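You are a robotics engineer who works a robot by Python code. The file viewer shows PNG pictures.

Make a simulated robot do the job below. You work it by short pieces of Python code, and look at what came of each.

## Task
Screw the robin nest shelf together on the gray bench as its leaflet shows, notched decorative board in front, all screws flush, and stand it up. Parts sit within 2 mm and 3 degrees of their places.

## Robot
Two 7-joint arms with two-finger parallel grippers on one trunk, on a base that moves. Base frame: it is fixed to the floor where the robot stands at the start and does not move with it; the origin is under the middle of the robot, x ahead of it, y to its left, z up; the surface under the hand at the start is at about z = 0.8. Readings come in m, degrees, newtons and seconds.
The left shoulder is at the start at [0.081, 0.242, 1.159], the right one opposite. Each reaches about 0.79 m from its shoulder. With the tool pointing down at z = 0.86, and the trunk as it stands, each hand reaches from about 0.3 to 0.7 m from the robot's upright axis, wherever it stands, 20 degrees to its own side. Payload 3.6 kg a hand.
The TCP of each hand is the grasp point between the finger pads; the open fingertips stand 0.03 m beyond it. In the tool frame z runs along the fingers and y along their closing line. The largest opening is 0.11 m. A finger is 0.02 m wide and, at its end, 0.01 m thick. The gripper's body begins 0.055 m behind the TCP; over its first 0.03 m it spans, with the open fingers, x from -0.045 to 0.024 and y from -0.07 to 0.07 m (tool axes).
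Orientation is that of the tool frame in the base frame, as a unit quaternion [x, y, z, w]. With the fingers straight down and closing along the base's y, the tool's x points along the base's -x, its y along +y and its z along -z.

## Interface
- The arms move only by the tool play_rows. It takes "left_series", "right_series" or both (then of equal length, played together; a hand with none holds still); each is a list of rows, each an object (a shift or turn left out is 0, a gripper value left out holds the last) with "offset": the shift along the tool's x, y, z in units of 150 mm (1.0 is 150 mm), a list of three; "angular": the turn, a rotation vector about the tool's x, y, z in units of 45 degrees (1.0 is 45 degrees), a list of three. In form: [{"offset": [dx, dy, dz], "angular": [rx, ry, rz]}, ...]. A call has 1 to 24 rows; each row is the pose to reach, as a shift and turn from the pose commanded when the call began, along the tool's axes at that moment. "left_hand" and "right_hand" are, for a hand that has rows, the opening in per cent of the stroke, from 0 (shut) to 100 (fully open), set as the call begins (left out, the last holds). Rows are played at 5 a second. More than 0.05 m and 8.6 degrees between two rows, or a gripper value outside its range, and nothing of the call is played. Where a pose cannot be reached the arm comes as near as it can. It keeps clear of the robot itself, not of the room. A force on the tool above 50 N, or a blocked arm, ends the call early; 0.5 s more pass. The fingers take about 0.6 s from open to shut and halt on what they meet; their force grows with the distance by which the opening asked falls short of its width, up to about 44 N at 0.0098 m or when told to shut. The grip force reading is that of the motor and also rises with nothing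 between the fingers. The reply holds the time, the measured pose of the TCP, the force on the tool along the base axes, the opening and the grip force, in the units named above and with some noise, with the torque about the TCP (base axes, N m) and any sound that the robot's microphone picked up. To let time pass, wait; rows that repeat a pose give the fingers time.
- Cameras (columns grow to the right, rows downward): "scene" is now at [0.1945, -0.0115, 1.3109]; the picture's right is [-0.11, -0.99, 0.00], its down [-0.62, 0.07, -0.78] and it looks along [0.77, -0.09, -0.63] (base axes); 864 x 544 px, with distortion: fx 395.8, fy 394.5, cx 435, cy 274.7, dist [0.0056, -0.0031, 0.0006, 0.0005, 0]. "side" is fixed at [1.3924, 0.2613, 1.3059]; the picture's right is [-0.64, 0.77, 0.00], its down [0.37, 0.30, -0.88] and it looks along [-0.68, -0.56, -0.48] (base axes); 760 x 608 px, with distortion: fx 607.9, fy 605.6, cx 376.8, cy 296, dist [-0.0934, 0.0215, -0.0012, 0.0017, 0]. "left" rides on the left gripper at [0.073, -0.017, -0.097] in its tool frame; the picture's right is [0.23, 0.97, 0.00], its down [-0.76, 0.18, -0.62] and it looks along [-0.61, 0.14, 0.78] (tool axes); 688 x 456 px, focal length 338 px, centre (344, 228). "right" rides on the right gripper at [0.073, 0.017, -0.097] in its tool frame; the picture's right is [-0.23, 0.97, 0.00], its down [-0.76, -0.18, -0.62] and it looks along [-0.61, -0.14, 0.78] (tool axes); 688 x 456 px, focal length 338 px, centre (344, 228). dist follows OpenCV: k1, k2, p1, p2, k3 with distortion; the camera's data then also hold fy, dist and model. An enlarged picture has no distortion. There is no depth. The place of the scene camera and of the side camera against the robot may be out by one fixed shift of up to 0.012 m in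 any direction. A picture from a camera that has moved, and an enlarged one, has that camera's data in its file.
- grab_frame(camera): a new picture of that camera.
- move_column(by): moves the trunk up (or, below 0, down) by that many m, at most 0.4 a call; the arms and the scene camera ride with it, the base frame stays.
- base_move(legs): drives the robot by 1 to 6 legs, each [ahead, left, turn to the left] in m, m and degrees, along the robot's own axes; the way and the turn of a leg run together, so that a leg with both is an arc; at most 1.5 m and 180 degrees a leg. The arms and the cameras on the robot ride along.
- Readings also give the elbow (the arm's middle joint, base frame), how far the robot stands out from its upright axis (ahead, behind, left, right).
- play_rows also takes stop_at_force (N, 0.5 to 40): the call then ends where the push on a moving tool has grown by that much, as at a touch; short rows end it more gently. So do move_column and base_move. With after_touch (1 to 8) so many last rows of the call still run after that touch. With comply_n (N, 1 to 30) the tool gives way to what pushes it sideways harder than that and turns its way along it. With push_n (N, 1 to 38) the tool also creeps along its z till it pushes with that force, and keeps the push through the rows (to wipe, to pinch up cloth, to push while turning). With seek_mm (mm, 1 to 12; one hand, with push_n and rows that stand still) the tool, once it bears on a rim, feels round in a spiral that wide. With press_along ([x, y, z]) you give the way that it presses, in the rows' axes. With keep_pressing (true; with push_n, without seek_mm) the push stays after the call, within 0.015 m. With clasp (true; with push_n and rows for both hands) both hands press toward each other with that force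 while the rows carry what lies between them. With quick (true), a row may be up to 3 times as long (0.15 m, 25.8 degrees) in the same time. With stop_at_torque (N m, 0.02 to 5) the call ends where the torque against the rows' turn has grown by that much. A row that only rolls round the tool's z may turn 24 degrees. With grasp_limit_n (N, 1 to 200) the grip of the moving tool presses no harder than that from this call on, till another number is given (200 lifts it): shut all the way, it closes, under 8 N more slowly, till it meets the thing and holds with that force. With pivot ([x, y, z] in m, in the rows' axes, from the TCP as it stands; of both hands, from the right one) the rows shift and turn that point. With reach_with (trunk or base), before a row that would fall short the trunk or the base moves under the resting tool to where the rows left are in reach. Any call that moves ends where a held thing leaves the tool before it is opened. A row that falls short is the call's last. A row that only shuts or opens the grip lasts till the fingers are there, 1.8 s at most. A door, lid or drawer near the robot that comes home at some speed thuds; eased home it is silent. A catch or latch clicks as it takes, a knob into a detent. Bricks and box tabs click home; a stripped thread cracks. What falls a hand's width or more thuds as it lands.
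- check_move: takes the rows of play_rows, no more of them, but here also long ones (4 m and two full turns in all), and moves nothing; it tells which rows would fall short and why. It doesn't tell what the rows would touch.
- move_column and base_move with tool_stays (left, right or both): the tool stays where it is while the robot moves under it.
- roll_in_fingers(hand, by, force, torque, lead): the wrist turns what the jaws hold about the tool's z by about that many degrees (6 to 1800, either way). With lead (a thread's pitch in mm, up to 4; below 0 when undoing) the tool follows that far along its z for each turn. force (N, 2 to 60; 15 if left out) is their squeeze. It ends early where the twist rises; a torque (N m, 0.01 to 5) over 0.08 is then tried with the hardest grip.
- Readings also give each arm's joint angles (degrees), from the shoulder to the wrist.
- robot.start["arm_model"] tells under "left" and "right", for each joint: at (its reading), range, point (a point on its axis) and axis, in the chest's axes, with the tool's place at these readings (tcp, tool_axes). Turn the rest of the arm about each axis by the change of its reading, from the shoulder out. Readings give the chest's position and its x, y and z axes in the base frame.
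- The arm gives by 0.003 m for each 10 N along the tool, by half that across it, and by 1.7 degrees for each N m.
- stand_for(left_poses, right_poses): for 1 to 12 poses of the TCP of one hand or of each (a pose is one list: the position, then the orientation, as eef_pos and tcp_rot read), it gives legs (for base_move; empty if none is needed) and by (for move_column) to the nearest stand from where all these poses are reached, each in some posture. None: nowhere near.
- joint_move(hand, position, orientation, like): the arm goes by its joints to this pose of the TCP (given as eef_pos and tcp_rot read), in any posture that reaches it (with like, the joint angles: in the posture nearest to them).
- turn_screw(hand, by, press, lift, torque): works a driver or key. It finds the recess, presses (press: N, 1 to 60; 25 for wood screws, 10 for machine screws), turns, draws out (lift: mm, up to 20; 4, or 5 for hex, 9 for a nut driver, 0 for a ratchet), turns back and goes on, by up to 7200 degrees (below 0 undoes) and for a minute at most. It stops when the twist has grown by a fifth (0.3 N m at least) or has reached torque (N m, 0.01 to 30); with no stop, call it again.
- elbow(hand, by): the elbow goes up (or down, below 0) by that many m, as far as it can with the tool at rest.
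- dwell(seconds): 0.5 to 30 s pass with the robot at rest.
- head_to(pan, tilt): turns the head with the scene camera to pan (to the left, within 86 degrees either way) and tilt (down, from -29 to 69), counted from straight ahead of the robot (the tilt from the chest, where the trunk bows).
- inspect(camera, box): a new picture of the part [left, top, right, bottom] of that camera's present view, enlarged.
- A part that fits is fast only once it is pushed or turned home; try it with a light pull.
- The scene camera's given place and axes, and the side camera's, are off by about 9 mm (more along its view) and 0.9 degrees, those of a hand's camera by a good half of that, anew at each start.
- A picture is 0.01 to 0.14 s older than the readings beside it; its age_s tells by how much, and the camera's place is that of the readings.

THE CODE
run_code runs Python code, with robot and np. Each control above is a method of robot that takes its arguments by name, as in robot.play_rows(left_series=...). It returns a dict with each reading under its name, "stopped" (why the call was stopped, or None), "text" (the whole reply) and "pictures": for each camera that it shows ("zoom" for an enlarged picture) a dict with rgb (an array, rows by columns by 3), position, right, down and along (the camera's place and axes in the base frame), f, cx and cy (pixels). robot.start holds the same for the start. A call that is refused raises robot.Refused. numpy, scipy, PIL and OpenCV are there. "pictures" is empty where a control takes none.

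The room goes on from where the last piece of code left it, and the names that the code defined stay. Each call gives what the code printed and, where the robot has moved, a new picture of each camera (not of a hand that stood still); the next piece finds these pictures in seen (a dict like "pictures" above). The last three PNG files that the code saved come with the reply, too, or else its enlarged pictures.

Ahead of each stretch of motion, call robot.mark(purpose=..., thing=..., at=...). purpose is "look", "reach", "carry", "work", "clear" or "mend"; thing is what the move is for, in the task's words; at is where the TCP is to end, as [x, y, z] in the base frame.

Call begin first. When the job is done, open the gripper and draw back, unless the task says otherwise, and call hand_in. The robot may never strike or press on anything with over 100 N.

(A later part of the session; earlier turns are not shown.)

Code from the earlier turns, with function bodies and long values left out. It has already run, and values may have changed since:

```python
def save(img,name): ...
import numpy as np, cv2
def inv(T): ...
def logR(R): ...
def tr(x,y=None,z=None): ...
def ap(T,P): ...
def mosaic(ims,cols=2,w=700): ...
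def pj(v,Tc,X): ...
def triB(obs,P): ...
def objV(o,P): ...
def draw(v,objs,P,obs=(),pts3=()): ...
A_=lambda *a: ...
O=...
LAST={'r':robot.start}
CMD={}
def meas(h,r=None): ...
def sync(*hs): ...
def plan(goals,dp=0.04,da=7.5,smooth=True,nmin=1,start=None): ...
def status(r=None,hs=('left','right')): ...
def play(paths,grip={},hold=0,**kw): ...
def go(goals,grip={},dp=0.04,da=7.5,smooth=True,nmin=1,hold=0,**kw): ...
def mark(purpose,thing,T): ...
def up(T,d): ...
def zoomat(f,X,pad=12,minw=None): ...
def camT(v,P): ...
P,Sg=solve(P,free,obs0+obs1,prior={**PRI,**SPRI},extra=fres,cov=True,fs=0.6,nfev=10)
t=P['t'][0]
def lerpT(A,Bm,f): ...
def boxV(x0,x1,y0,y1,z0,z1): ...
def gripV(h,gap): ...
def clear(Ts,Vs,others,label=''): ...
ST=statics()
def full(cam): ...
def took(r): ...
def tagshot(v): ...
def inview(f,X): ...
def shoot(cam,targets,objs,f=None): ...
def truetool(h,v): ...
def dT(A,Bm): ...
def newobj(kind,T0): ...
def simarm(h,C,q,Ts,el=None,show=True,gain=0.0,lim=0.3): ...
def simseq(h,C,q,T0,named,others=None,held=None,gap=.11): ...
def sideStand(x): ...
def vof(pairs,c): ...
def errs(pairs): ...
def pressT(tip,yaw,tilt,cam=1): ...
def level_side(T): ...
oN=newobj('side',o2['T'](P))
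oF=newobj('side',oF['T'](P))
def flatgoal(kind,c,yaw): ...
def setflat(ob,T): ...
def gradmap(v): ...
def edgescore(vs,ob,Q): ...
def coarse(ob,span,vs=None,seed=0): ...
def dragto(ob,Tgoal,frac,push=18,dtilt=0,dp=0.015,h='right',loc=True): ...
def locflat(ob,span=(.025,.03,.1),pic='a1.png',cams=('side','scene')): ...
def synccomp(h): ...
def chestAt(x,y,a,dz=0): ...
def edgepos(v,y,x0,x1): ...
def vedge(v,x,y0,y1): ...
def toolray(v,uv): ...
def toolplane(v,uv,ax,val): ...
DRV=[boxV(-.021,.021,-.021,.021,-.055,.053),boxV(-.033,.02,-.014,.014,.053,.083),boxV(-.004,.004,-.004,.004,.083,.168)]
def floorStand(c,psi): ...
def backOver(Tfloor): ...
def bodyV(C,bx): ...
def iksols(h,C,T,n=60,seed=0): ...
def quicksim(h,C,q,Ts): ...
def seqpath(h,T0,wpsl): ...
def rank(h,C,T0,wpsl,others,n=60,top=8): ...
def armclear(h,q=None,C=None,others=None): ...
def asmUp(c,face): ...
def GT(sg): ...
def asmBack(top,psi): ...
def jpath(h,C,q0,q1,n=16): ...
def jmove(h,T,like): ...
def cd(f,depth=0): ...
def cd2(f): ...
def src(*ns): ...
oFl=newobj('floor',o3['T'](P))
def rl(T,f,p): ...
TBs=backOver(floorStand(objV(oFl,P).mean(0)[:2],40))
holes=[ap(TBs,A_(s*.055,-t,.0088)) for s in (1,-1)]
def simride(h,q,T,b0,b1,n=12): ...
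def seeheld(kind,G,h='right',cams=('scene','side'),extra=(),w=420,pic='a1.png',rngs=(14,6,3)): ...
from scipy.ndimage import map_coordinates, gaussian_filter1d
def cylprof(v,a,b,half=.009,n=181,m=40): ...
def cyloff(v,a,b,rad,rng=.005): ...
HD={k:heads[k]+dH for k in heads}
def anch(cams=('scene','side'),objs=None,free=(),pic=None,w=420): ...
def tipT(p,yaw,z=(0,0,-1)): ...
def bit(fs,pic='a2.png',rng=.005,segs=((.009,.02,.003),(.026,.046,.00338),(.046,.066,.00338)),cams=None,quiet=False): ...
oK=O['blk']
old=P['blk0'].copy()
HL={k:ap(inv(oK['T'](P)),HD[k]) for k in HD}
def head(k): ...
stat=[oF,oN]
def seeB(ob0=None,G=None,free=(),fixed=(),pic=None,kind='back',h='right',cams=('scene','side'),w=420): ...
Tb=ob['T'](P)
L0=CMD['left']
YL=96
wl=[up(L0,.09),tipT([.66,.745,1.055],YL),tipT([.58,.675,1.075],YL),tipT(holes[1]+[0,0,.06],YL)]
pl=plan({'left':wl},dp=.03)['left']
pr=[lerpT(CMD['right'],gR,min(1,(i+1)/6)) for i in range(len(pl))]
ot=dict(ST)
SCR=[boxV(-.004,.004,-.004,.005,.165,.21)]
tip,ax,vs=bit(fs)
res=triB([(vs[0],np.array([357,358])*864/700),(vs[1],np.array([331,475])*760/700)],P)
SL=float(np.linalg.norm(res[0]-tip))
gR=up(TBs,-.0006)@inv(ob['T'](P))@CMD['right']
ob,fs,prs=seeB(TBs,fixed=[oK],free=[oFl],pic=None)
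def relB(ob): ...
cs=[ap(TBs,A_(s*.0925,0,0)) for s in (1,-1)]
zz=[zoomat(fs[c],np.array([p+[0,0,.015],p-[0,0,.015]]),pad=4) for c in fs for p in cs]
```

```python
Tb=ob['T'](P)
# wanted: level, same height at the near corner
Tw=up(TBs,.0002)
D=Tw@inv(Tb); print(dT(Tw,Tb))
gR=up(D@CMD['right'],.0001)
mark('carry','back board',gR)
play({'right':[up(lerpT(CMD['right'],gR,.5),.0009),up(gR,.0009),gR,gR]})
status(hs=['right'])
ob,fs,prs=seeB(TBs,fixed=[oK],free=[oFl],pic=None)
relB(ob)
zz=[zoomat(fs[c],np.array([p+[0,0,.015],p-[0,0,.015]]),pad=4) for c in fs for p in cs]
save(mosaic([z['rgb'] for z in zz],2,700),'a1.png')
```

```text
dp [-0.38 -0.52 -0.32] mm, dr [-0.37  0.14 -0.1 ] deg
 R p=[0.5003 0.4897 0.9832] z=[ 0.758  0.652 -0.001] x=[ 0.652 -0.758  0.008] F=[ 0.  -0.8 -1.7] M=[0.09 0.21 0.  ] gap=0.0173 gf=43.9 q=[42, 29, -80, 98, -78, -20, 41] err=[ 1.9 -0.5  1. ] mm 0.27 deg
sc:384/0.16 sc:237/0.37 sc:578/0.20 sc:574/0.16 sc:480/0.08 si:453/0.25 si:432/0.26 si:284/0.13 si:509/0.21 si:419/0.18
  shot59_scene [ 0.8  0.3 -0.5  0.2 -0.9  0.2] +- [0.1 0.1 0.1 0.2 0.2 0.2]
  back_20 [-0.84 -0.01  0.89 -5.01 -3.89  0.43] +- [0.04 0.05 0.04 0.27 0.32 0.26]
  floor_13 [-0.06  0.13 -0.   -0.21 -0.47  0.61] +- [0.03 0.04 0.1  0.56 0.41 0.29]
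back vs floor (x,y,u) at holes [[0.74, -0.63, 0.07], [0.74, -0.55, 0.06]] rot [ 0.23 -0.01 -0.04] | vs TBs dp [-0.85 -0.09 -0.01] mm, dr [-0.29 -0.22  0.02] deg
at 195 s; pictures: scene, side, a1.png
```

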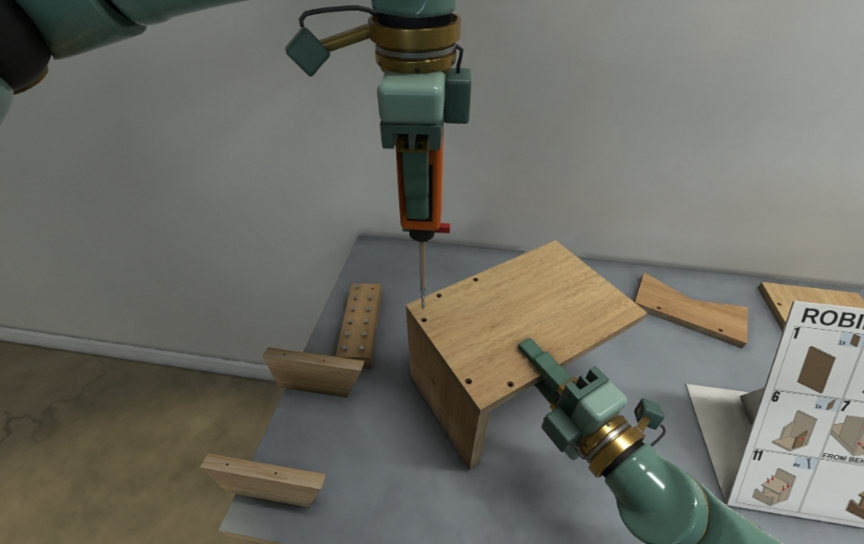

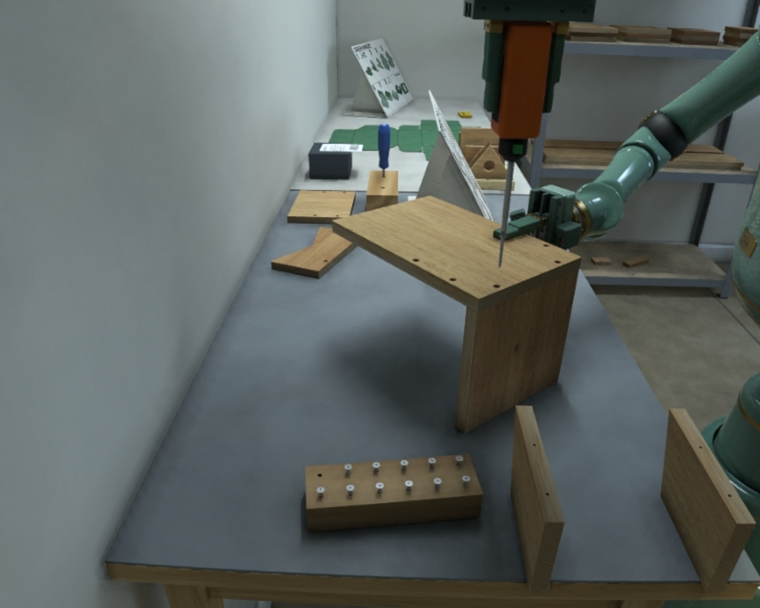

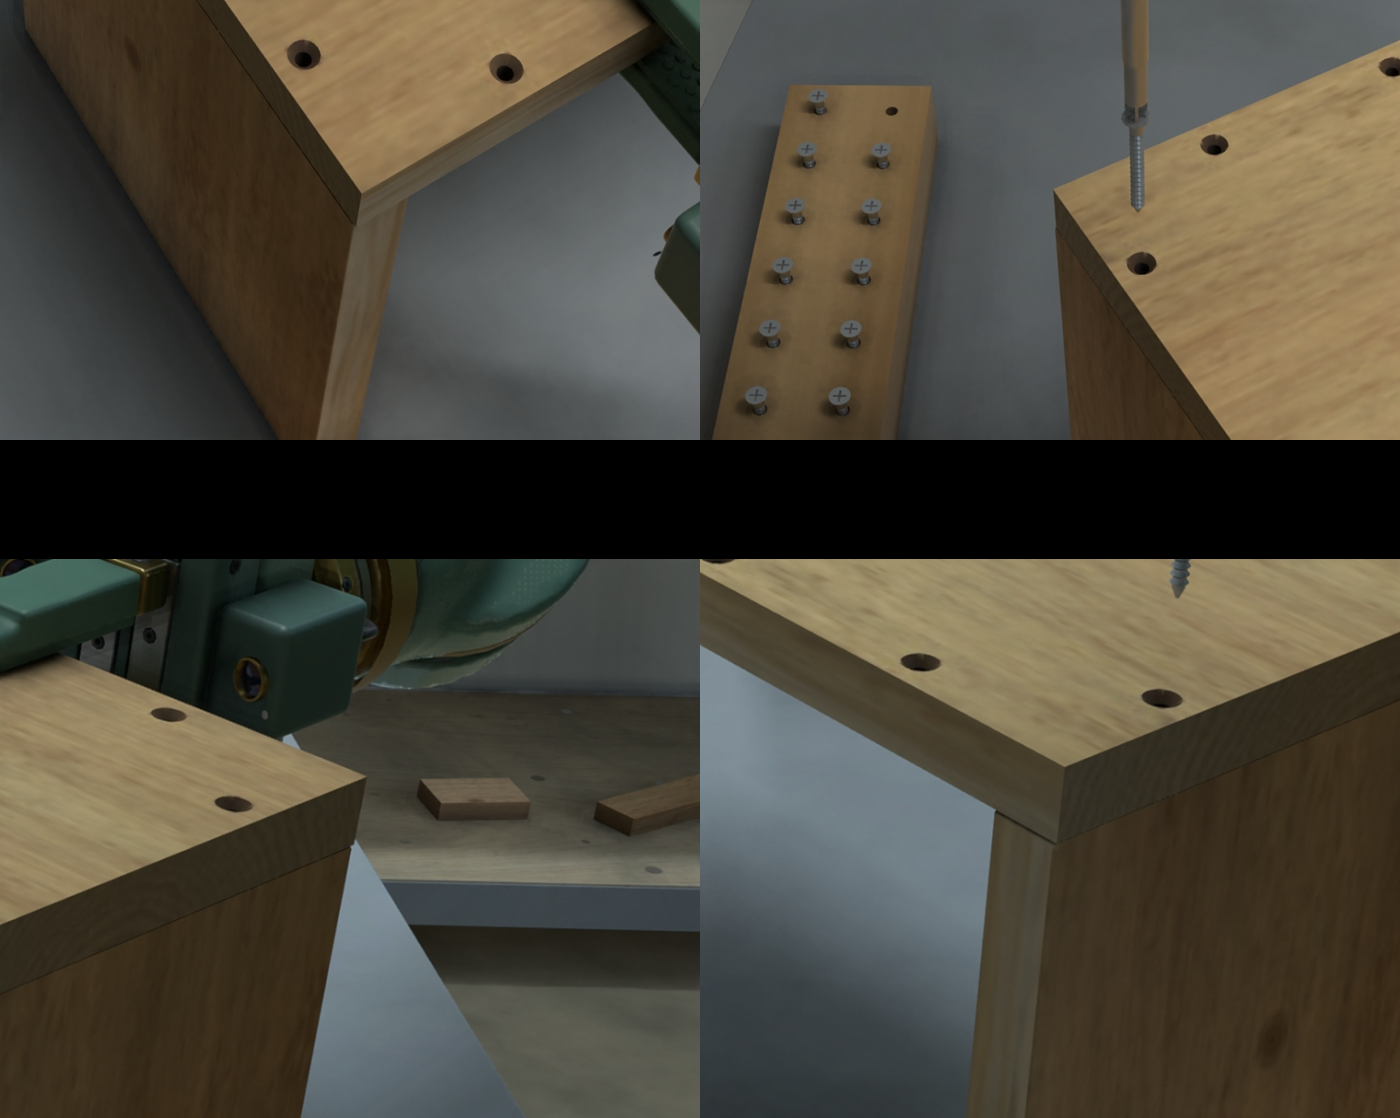

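```python
def point(fs,pic='a2.png',cams=None):
    tip,ax,vs=bit(fs,pic=None,cams=cams)
    A=[];bb=[];TL=meas('left');x,y=TL[:3,0],TL[:3,1]
    for v in vs:
        o_,nr,q=cyloff(v,tip+.018*ax,tip+.031*ax,.0017,.002); A.append([nr@x/.0001,nr@y/.0001]);bb.append(o_/.0001); print('  screw',v['cam'],'%.2f q %.1f'%(o_*1e3,q))
    d=np.linalg.lstsq(np.array(A+[[1/.001,0],[0,1/.001]]),np.array(bb+[0,0]),rcond=None)[0]*1.4
    pt=tip+SL*ax+d[0]*x+d[1]*y
    if pic: save(mosaic([draw(v,[],P,pts3=np.array([tip,pt])) for v in vs],len(vs),700),pic)
    return pt,tip,ax,vs
pt,tip,ax,vs=point(fs,pic=None)
hF=[ap(backOver(oFl['T'](P)),A_(s*.055,-t-.0005,.0087)) for s in (1,-1)]
d=hF[1]+[0,0,.005]-pt; print(d*1e3)
gL=tr(d)@CMD['left']; gR=CMD['right']@tr(0,.0002,.0007)
mark('carry','screw',gL)
go({'left':gL,'right':gR},dp=.008);status()
ob,fs,prs=seeB(TBs,fixed=[oK],free=[oFl],pic=None)
relB(ob)
pt,tip,ax,vs=point(fs); print('point-hole',((pt-hF[1])*1e3).round(2))
```

```text
bit scene [np.float64(0.24), np.float64(-0.04), np.float64(-0.24)] q 3.4 [-0.21  0.98 -0.01]
  bit side [np.float64(-0.06), np.float64(-0.06), np.float64(-0.06)] q 4.3 [ 0.98 -0.18 -0.  ]
  tip [0.5411 0.6454 1.0482] vs cmd [-1.48  0.28 -1.33] axis [-0.     0.004 -1.   ]
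  screw scene -0.20 q 1.8
  screw side 0.06 q 2.4
[  1.0968  -0.1589 -18.3328]
 L p=[0.5428 0.6452 1.1978] z=[-0.004 -0.005 -1.   ] x=[-0.103  0.995 -0.005] F=[ 0.5  0.2 -3.1] M=[ 0.04 -0.03  0.  ] gap=0.0417 gf=44.1 q=[112, 44, -94, 103, 143, -117, 29] err=[-0.1  0.3 -1.4] mm 0.37 deg
 R p=[0.5007 0.49   0.9827] z=[0.758 0.652 0.   ] x=[ 0.652 -0.758  0.002] F=[ 0.3 -0.6 -1.9] M=[0.22 0.21 0.  ] gap=0.0173 gf=44.4 q=[42, 29, -80, 98, -78, -20, 42] err=[ 1.7 -0.6  0.7] mm 0.62 deg
sc:383/0.16 sc:238/0.36 sc:555/0.15 sc:555/0.12 sc:471/0.07 si:450/0.25 si:420/0.25 si:284/0.12 si:488/0.18 si:412/0.14
  shot57_scene [ 0.7  0.4 -0.5  0.2 -0.8  0.4] +- [0.1 0.1 0.1 0.2 0.2 0.2]
  back_21 [-0.43  0.27  0.29 -1.8  -1.62  1.51] +- [0.04 0.05 0.04 0.27 0.32 0.25]
  floor_13 [0.02 0.05 0.1  0.37 0.89 0.66] +- [0.03 0.04 0.11 0.58 0.45 0.29]
back vs floor (x,y,u) at holes [[0.45, -0.38, -0.08], [0.45, -0.42, -0.21]] rot [ 0.08 -0.07  0.02] | vs TBs dp [-0.58  0.12 -0.06] mm, dr [-0.1  -0.09  0.09] deg
  bit scene [np.float64(1.14), np.float64(0.9), np.float64(0.7)] q 3.1 [-0.21  0.98 -0.  ]
  bit side [np.float64(-0.86), np.float64(-0.86), np.float64(-0.86)] q 5.6 [ 0.98 -0.18 -0.  ]
  tip [0.5422 0.6455 1.0298] vs cmd [-1.4   0.51 -1.4 ] axis [-0.002  0.004 -1.   ]
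  screw scene -0.26 q 1.8
  screw side 0.06 q 2.3
point-hole [0.02 0.31 4.93]
at 196 s; pictures: scene, left, side, a2.png
```

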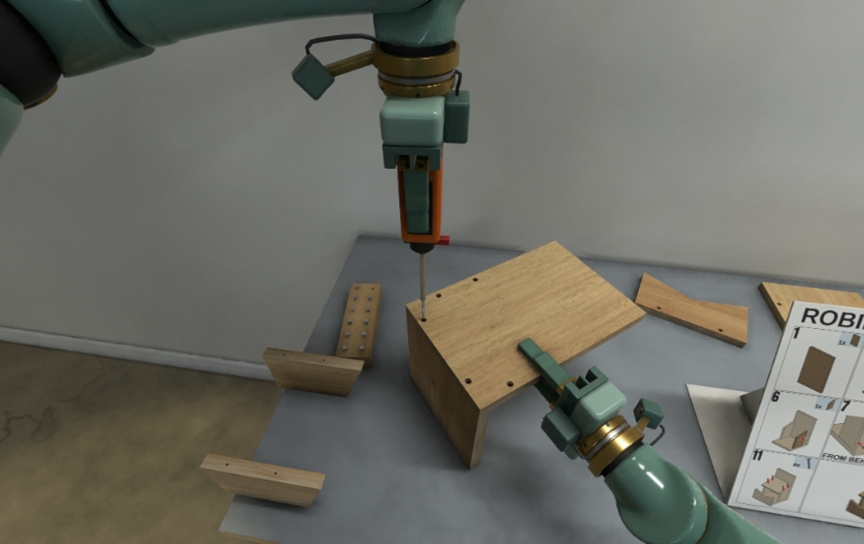

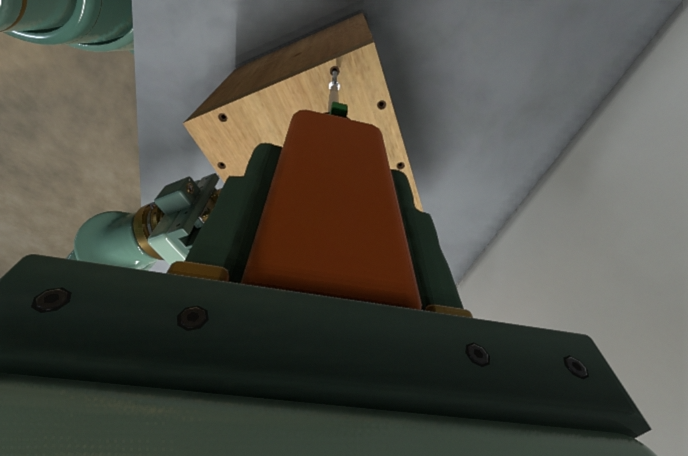

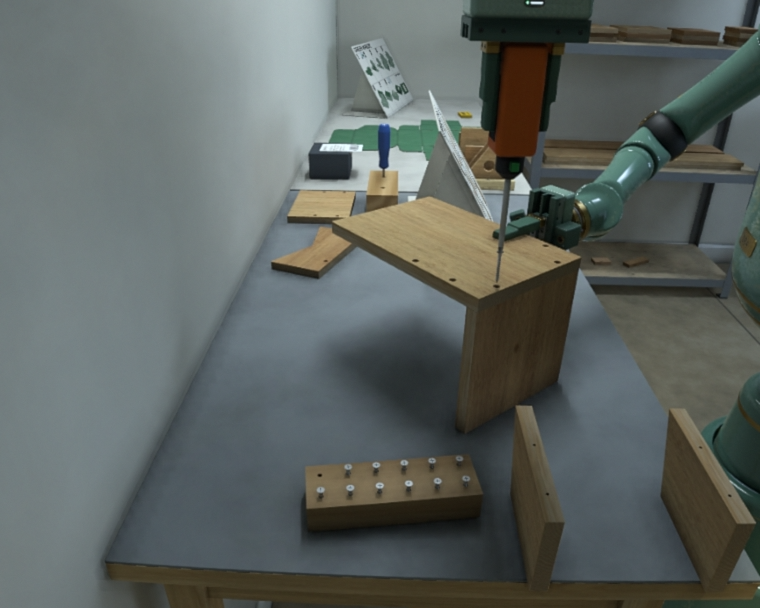

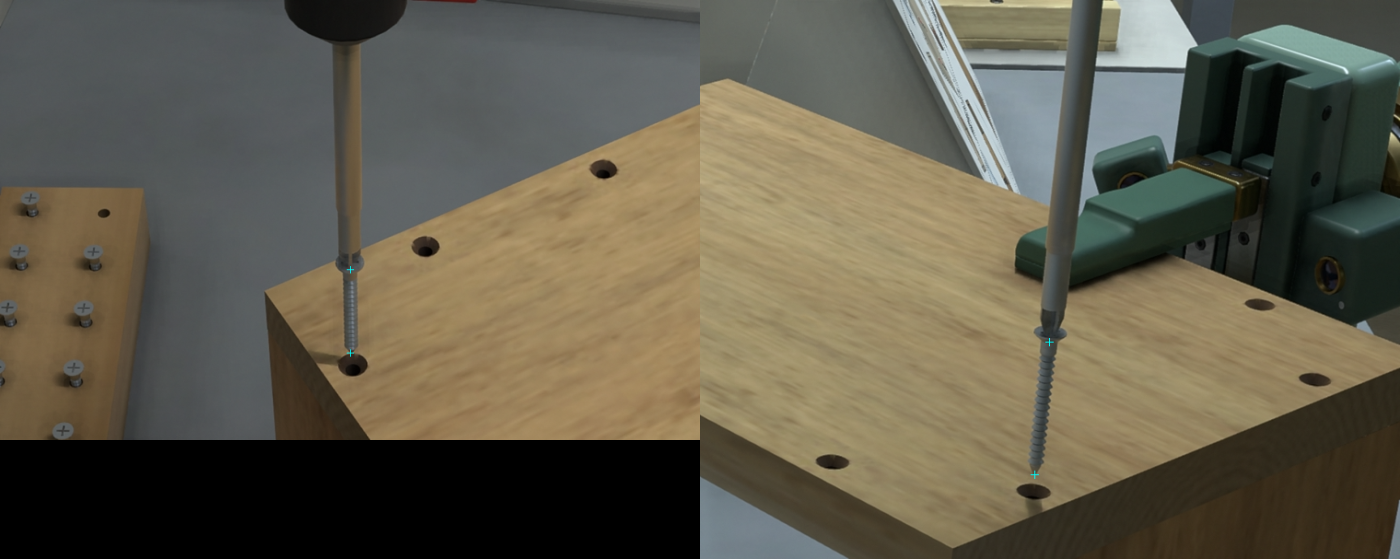

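```python
mark('work','screw',up(CMD['left'],-.04))
t0=LAST['r']['time_s']
r=took(robot.turn_screw(hand='left',by=7200,press=25,lift=15))
print(r['time_s']-t0); status()
sync('left')
ob,fs,prs=seeB(TBs,fixed=[oK],free=[oFl],pic=None)
relB(ob)
tip,ax,vs=bit(fs)
```

```text
STOPPED: the driver has come to a stand: the screw is home, or wants a harder push
  > turned: 0.0
28.599999999999994
 L p=[0.543  0.6443 1.1564] z=[-0.004 -0.001 -1.   ] x=[-0.129  0.992 -0.   ] F=[-0.6  0.7 -2.6] M=[0.07 0.12 0.02] gap=0.0417 gf=43.9 q=[106, 44, -94, 104, 136, -113, 29] err=[  0.1  -0.6 -42.8] mm 1.45 deg
 R p=[0.5006 0.4899 0.9828] z=[0.758 0.652 0.   ] x=[ 0.652 -0.758  0.002] F=[ 0.4 -0.5 -4.4] M=[0.13 0.27 0.03] gap=0.0173 gf=43.5 q=[42, 29, -80, 98, -78, -20, 42] err=[ 1.6 -0.7  0.8] mm 0.62 deg
sc:382/0.17 sc:238/0.36 sc:553/0.16 sc:552/0.12 sc:466/0.08 si:441/0.25 si:405/0.27 si:284/0.11 si:478/0.22 si:416/0.14
  shot60_scene [ 0.7  0.3 -0.5  0.2 -0.8  0.3] +- [0.1 0.1 0.1 0.2 0.2 0.2]
  back_22 [-0.28 -0.1   0.27 -1.86 -1.28 -4.48] +- [0.04 0.05 0.04 0.27 0.31 0.25]
  floor_13 [ 0.67  0.08 -0.01  1.07  1.61 -3.69] +- [0.03 0.04 0.11 0.58 0.44 0.29]
back vs floor (x,y,u) at holes [[0.3, -0.51, -0.27], [0.3, -0.52, -0.22]] rot [0.13 0.03 0.01] | vs TBs dp [ 0.22  0.3  -0.05] mm, dr [-0.11 -0.07 -0.26] deg
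  bit scene [np.float64(1.16), np.float64(0.94), np.float64(0.7)] q 2.8 [-0.2   0.98  0.  ]
  bit side [np.float64(-0.16), np.float64(-0.12), np.float64(-0.12)] q 3.5 [ 0.98 -0.17 -0.  ]
  tip [0.543  0.6456 0.9884] vs cmd [ 0.04  1.3  -0.  ] axis [-0.004  0.009 -1.   ]
at 225 s; pictures: scene, left, side, a2.png
```

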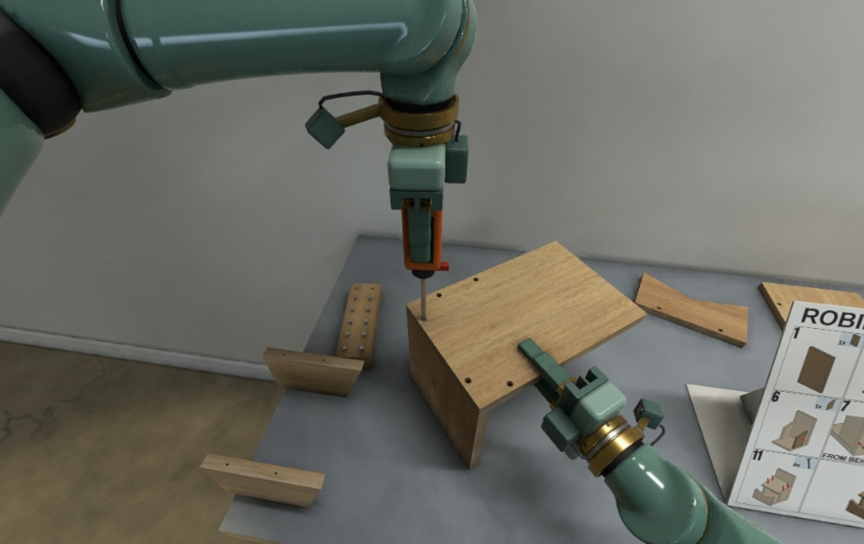

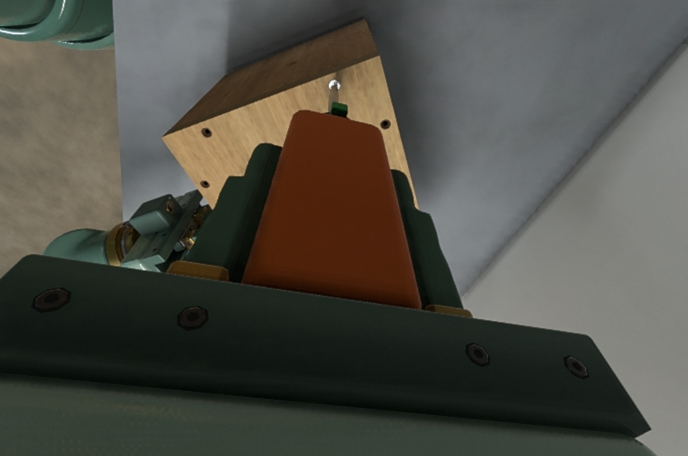

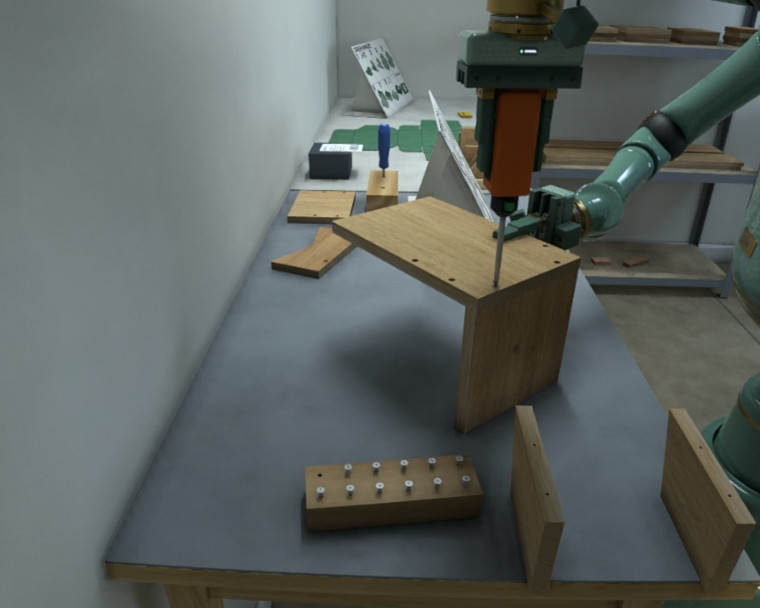

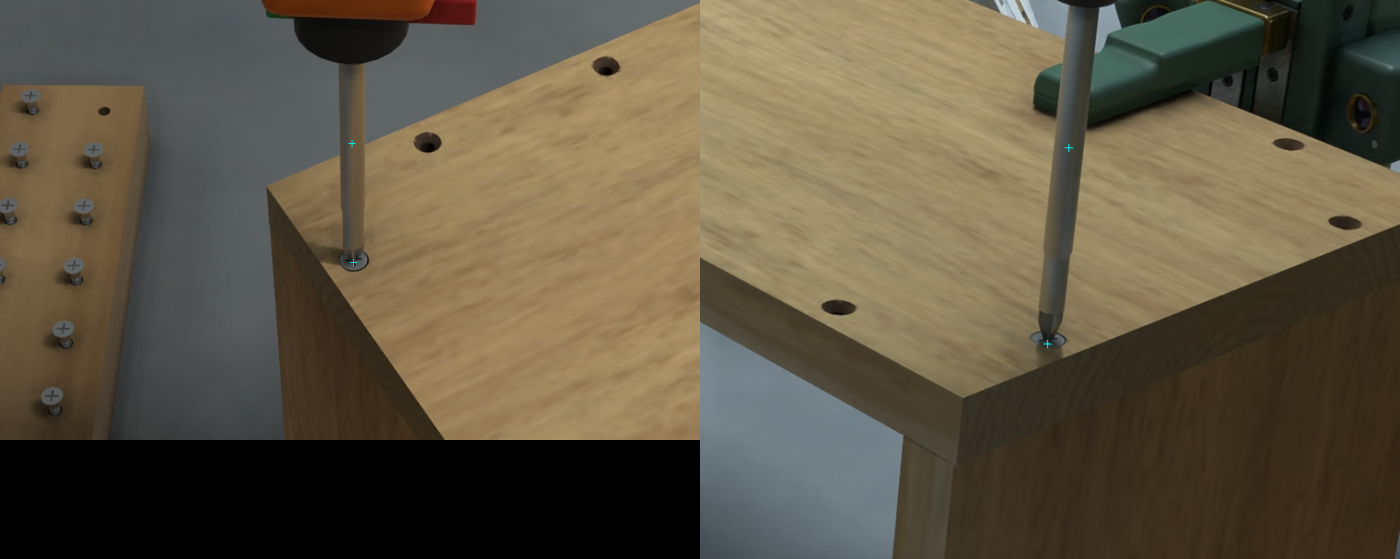

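```python
g=up(CMD['left'],.035)
mark('clear','screw',g)
go({'left':g},dp=.018)
Lphase=CMD['left'].copy()
def topview(v,c,x,y,half=.007,n=281):
    s=np.linspace(-half,half,n)
    X=c+s[None,:,None]*x-s[:,None,None]*y
    uv=pj(v,camT(v,P),X.reshape(-1,3))
    return np.stack([map_coordinates(v['rgb'][...,k].astype(float),[uv[:,1],uv[:,0]],order=1,mode='nearest') for k in range(3)],-1).reshape(n,n,3)
def cross(v,c,x=A_(1,0,0),y=A_(0,1,0),rng=.0015):
    im=topview(v,c,x,y); g=im.mean(2); n=len(g); px=.014/(n-1)
    best=(-1e9,)
    rr=np.linspace(.0008,.002,5)/px
    for dx in np.arange(-rng,rng+1e-9,.0001)/px:
        for dy in np.arange(-rng,rng+1e-9,.0001)/px:
            th=np.radians(np.arange(0,360,7.5))
            val=map_coordinates(g,[n//2-dy-np.outer(np.sin(th),rr),n//2+dx+np.outer(np.cos(th),rr)],order=1).mean(1)
            z=-(val*np.exp(4j*th)).mean(); sc=abs(z)-.5*sum(abs((val*np.exp(1j*k*th)).mean()) for k in (1,3))
            if sc>best[0]: best=(sc,np.degrees(np.angle(z))/4%90,dx*px,dy*px)
    return best,im.astype(np.uint8)
def seescrew(c,cams=('scene','side','left'),x=A_(1,0,0),y=A_(0,1,0),pic='a1.png'):
    ims=[];res={}
    for cam in cams:
        f=full(cam); v=zoomat(f,np.array([c]),pad=10); b,im=cross(v,c,x,y); res[cam]=b
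        print(' ',cam,'score %.1f phase %.1f off %.2f %.2f'%(b[0],b[1],b[2]*1e3,b[3]*1e3)); ims+=[im]
        uv=pj(v,camT(v,P),c[None])[0].astype(int); cr=v['rgb'][max(uv[1]-50,0):uv[1]+50,max(uv[0]-50,0):uv[0]+50]
        ims+=[cv2.resize(cr,(281,281),interpolation=cv2.INTER_CUBIC)]
    if pic: save(np.hstack(ims),pic)
    return res
c1=ap(ob['T'](P),A_(-.055,-t,.0088))
res=seescrew(c1)
```

```text
scene score 15.4 phase 19.6 off 0.50 0.80
  side score 15.7 phase 18.9 off 0.10 0.40
  left score 22.1 phase 18.8 off -0.60 -0.20
at 225 s; pictures: scene, left, side, a1.png
```

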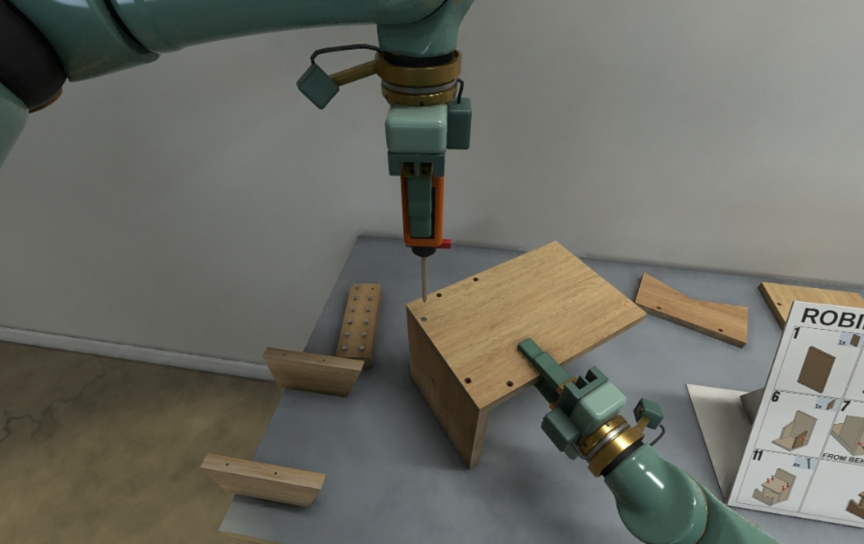

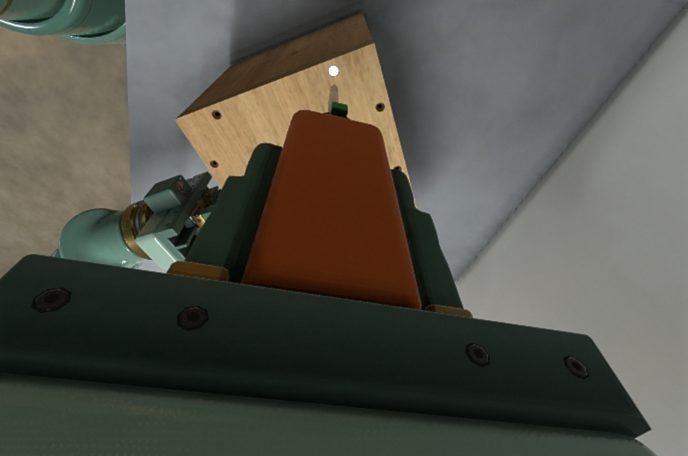

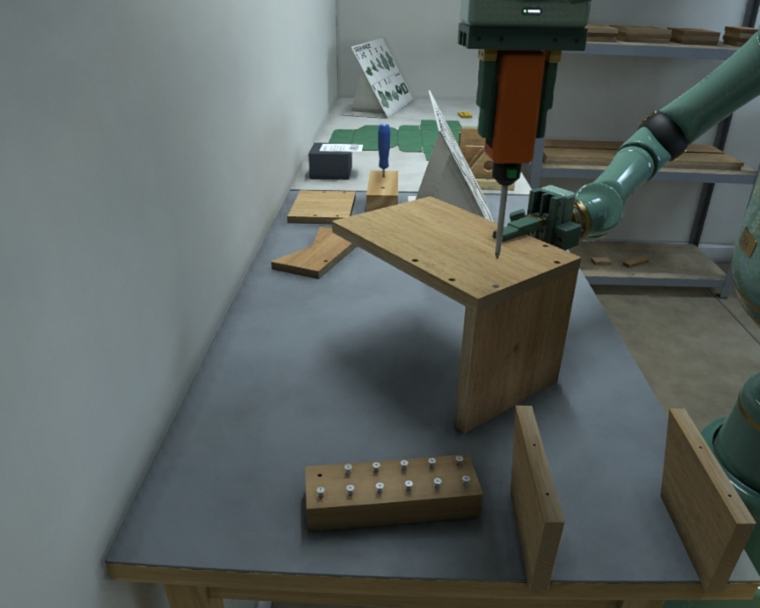

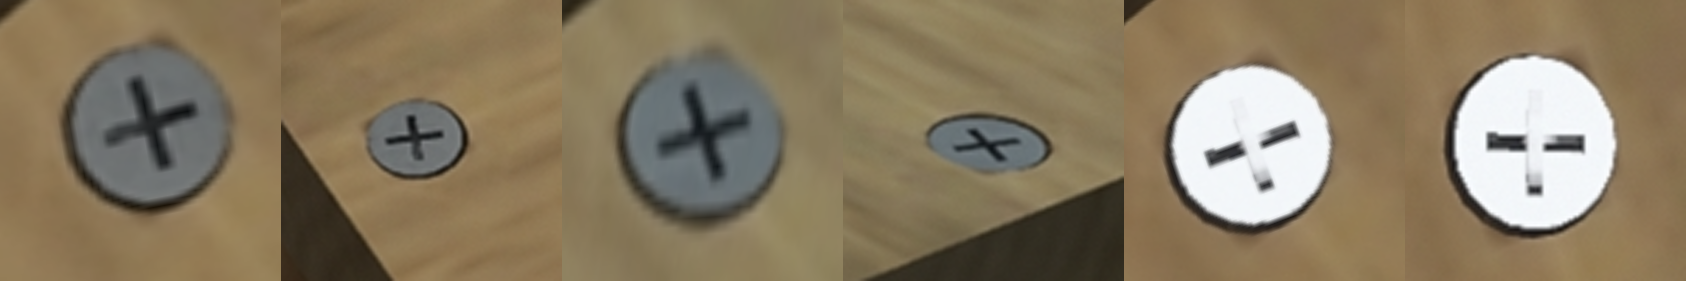

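```python
def yawof(T): return float(np.degrees(np.arctan2(T[1,0],T[0,0])))
def nextyaw(phase_screw,yaw_tool,near=80):
    y=np.degrees(P['blk0'][2])-(phase_screw-yaw_tool)
    return near+((y-near+45)%90-45)
YL=nextyaw(19.1,yawof(meas('left'))); print(YL)
def over(k,vias,yaw,bias=(0,0,0),others=None):
    g=tipT(head(k)+[0,0,.0065]+np.array(bias),yaw)
    y0=yawof(CMD['left']); n=len(vias)
    w=[tipT(p,y0+(yaw-y0)*(i+1)/(n+1)) for i,p in enumerate(vias)]+[up(g,.035),g]
    pp=plan({'left':w})['left']
    if others: clear(pp,gripV('left',.042)+DRV,others)
    mark('reach','screw',g); play({'left':pp}); status(hs=['left'])
def pick(k,fs,tol=.001,cams=None):
    tip,ax,vs=bit(fs,pic=None,cams=cams); d=head(k)+[0,0,.005]-tip; print('to head',(d*1e3).round(2))
    if np.linalg.norm(d[:2])>tol or abs(d[2]+.0015)>.003:
        g=tr(d)@CMD['left']; mark('reach','screw',g); go({'left':g})
    t0=LAST['r']['time_s']; y0=yawof(meas('left'))
    mark('work','screw',up(CMD['left'],.015))
    r=took(robot.turn_screw(hand='left',by=90,press=6,lift=20)); sync('left')
    print('took %.1f s, turned %.1f'%(r['time_s']-t0,yawof(meas('left'))-y0)); status(hs=['left'])
ot['back']=[objV(ob,P)]
over((5,1),[(.60,.70,1.03),(.69,.79,.96)],YL,others=ot)
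fs,prs=anch(objs=stat+[oFl,oK],free=[oK])
pick((5,1),fs)
fs,prs=anch(objs=stat+[oFl,oK],free=[oK])
tip,ax,vs=bit(fs);print((tip-head((5,1)))*1e3)
```

```text
87.54025123820672
clear  9 {'bench': '49@8', 'wall': '150@8', 'leaflet': '436@0', 'blk': '5@8', 'dblk': '710@0', 'back': '40@0'}
 L p=[0.725  0.8203 1.0162] z=[ 0.001  0.002 -1.   ] x=[0.039 0.999 0.002] F=[-0.6  1.1 -3.3] M=[ 0.01 -0.01  0.  ] gap=0.0417 gf=43.9 q=[82, 41, -81, 48, 114, -103, -39] err=[1.2 2.1 0.6] mm 0.27 deg
sc:384/0.15 sc:235/0.34 sc:370/0.15 sc:442/0.19 si:464/0.23 si:435/0.26 si:307/0.30 si:285/0.13
  shot63_scene [ 1.   0.3 -0.6  0.2 -1.   0.6] +- [0.2 0.2 0.1 0.2 0.2 0.2]
  blk0 [652.98 792.29 160.94] +- [0.02 0.03 0.33]
  bit scene [np.float64(1.36), np.float64(1.18), np.float64(1.02)] q 2.4 [-0.42  0.91  0.  ]
  bit side [np.float64(-1.14), np.float64(-1.2), np.float64(-1.24)] q 4.2 [0.99 0.16 0.  ]
  tip [0.7245 0.8216 0.8482] vs cmd [-0.    3.35  0.6 ] axis [ 0.001  0.01  -1.   ]
to head [ 0.   -3.34 -2.1 ]
  > left_mean force: [-0.01, -0.26, -3.13]
  > right_mean force: [0.06, 0.23, -1.86]
  > turned: 0.0
took 38.6 s, turned -66.0
 L p=[0.7223 0.8133 1.0268] z=[ 0.017 -0.002 -1.   ] x=[0.928 0.371 0.015] F=[ 0.7 -0.2 -2.5] M=[ 0.02 -0.02  0.01] gap=0.0417 gf=43.9 q=[79, 41, -71, 51, 110, -108, -101] err=[0. 0. 0.] mm 0.00 deg
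sc:384/0.28 sc:235/0.46 sc:376/0.20 sc:446/0.20 si:462/0.25 si:434/0.26 si:283/1.40 si:272/0.15
  shot64_scene [ 1.1 -0.5 -0.8 -0.8 -1.1 -0.2] +- [0.2 0.2 0.1 0.2 0.2 0.2]
  blk0 [653.17 791.35 150.44] +- [0.02 0.03 0.34]
  bit scene [np.float64(2.34), np.float64(2.3), np.float64(2.3)] q 2.6 [-0.42  0.91 -0.01]
  bit side [np.float64(0.5), np.float64(0.38), np.float64(0.24)] q 4.3 [0.99 0.14 0.02]
  tip [0.7255 0.815  0.8588] vs cmd [ 0.18  2.65 -0.  ] axis [ 0.022  0.    -1.   ]
[ 0.555  -1.606  17.7239]
at 267 s; pictures: scene, left, side, a2.png
```

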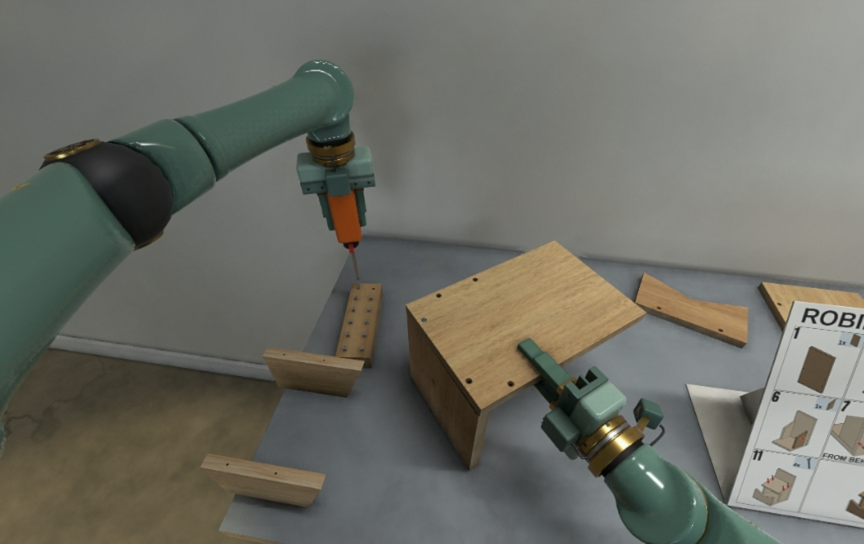

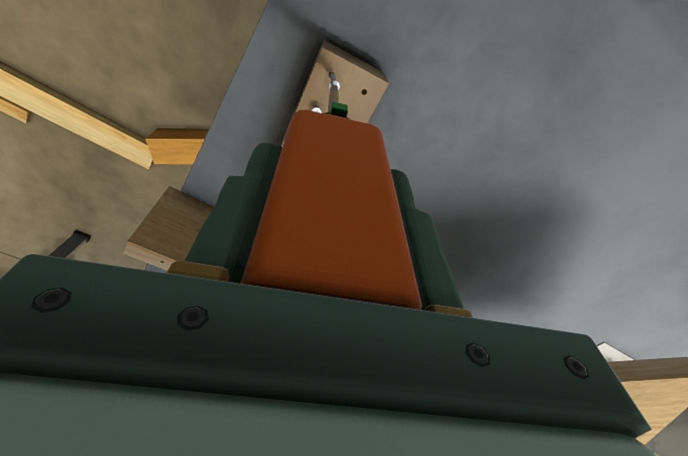

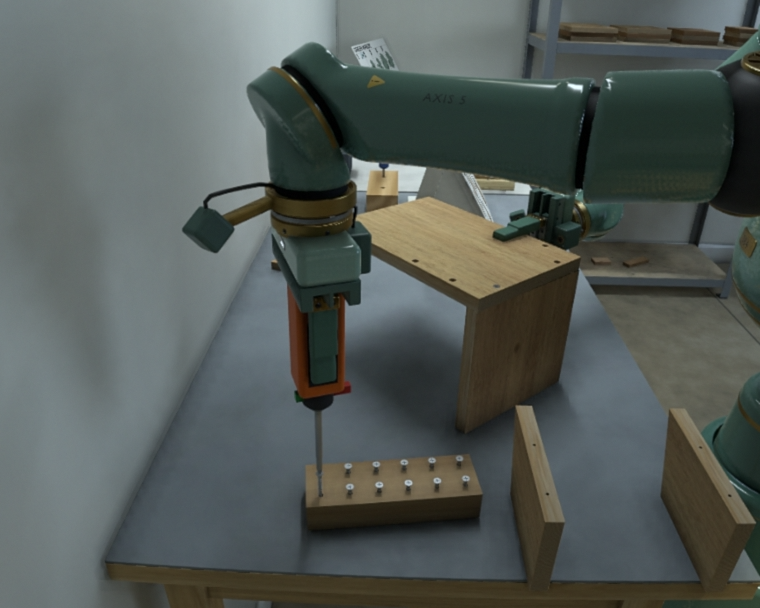

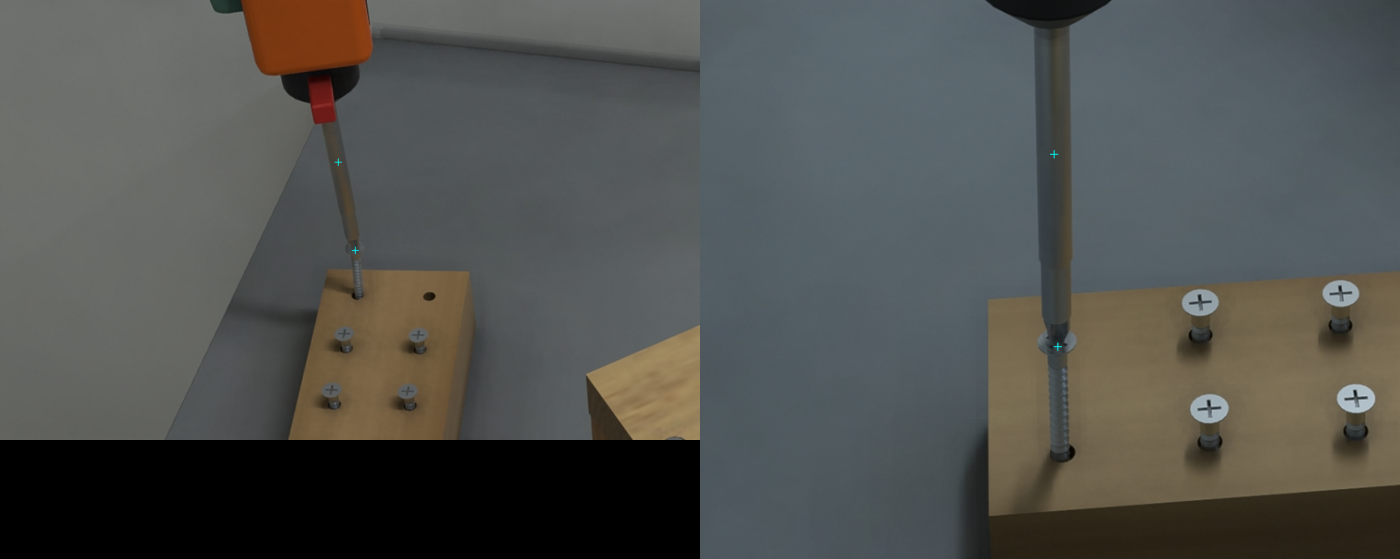

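```python
ob,fs,prs=seeB(ob['T'](P),free=[oFl,oK],pic='a1.png')
relB(ob); status()
```

```text
sc:384/0.15 sc:235/0.36 sc:569/0.15 sc:569/0.18 sc:481/0.10 si:460/0.21 si:432/0.26 si:495/0.24 si:288/0.13 si:374/0.18
  shot64_scene [ 0.8  0.4 -0.6  0.3 -0.9  0.3] +- [0.1 0.1 0.1 0.2 0.2 0.2]
  back_23 [ 0.32  0.53 -0.15  0.86 -0.26  9.97] +- [0.04 0.05 0.04 0.27 0.35 0.28]
  floor_13 [-0.51  0.16 -0.02  1.11  2.08 -5.81] +- [0.03 0.04 0.08 0.54 0.42 0.28]
  blk0 [653.18 791.38 150.22] +- [0.02 0.03 0.33]
back vs floor (x,y,u) at holes [[0.21, -0.38, 0.98], [0.22, -0.51, -0.29]] rot [ 0.12 -0.67  0.07] | vs TBs dp [-0.54 -0.08 -0.13] mm, dr [-0.06 -0.09  0.31] deg
 L p=[0.7223 0.8133 1.0268] z=[ 0.017 -0.002 -1.   ] x=[0.928 0.371 0.015] F=[ 0.7 -0.2 -2.5] M=[ 0.02 -0.02  0.01] gap=0.0417 gf=43.9 q=[79, 41, -71, 51, 110, -108, -101] err=[0. 0. 0.] mm 0.00 deg
 R p=[0.4997 0.4914 0.9832] z=[0.758 0.652 0.   ] x=[ 0.652 -0.758  0.002] F=[-0.8  0.4 -2.2] M=[-0.03  0.42 -0.03] gap=0.0173 gf=44.2 q=[42, 29, -80, 98, -78, -20, 42] err=[0.7 0.7 1.2] mm 0.62 deg
at 267 s; pictures: a1.png
```

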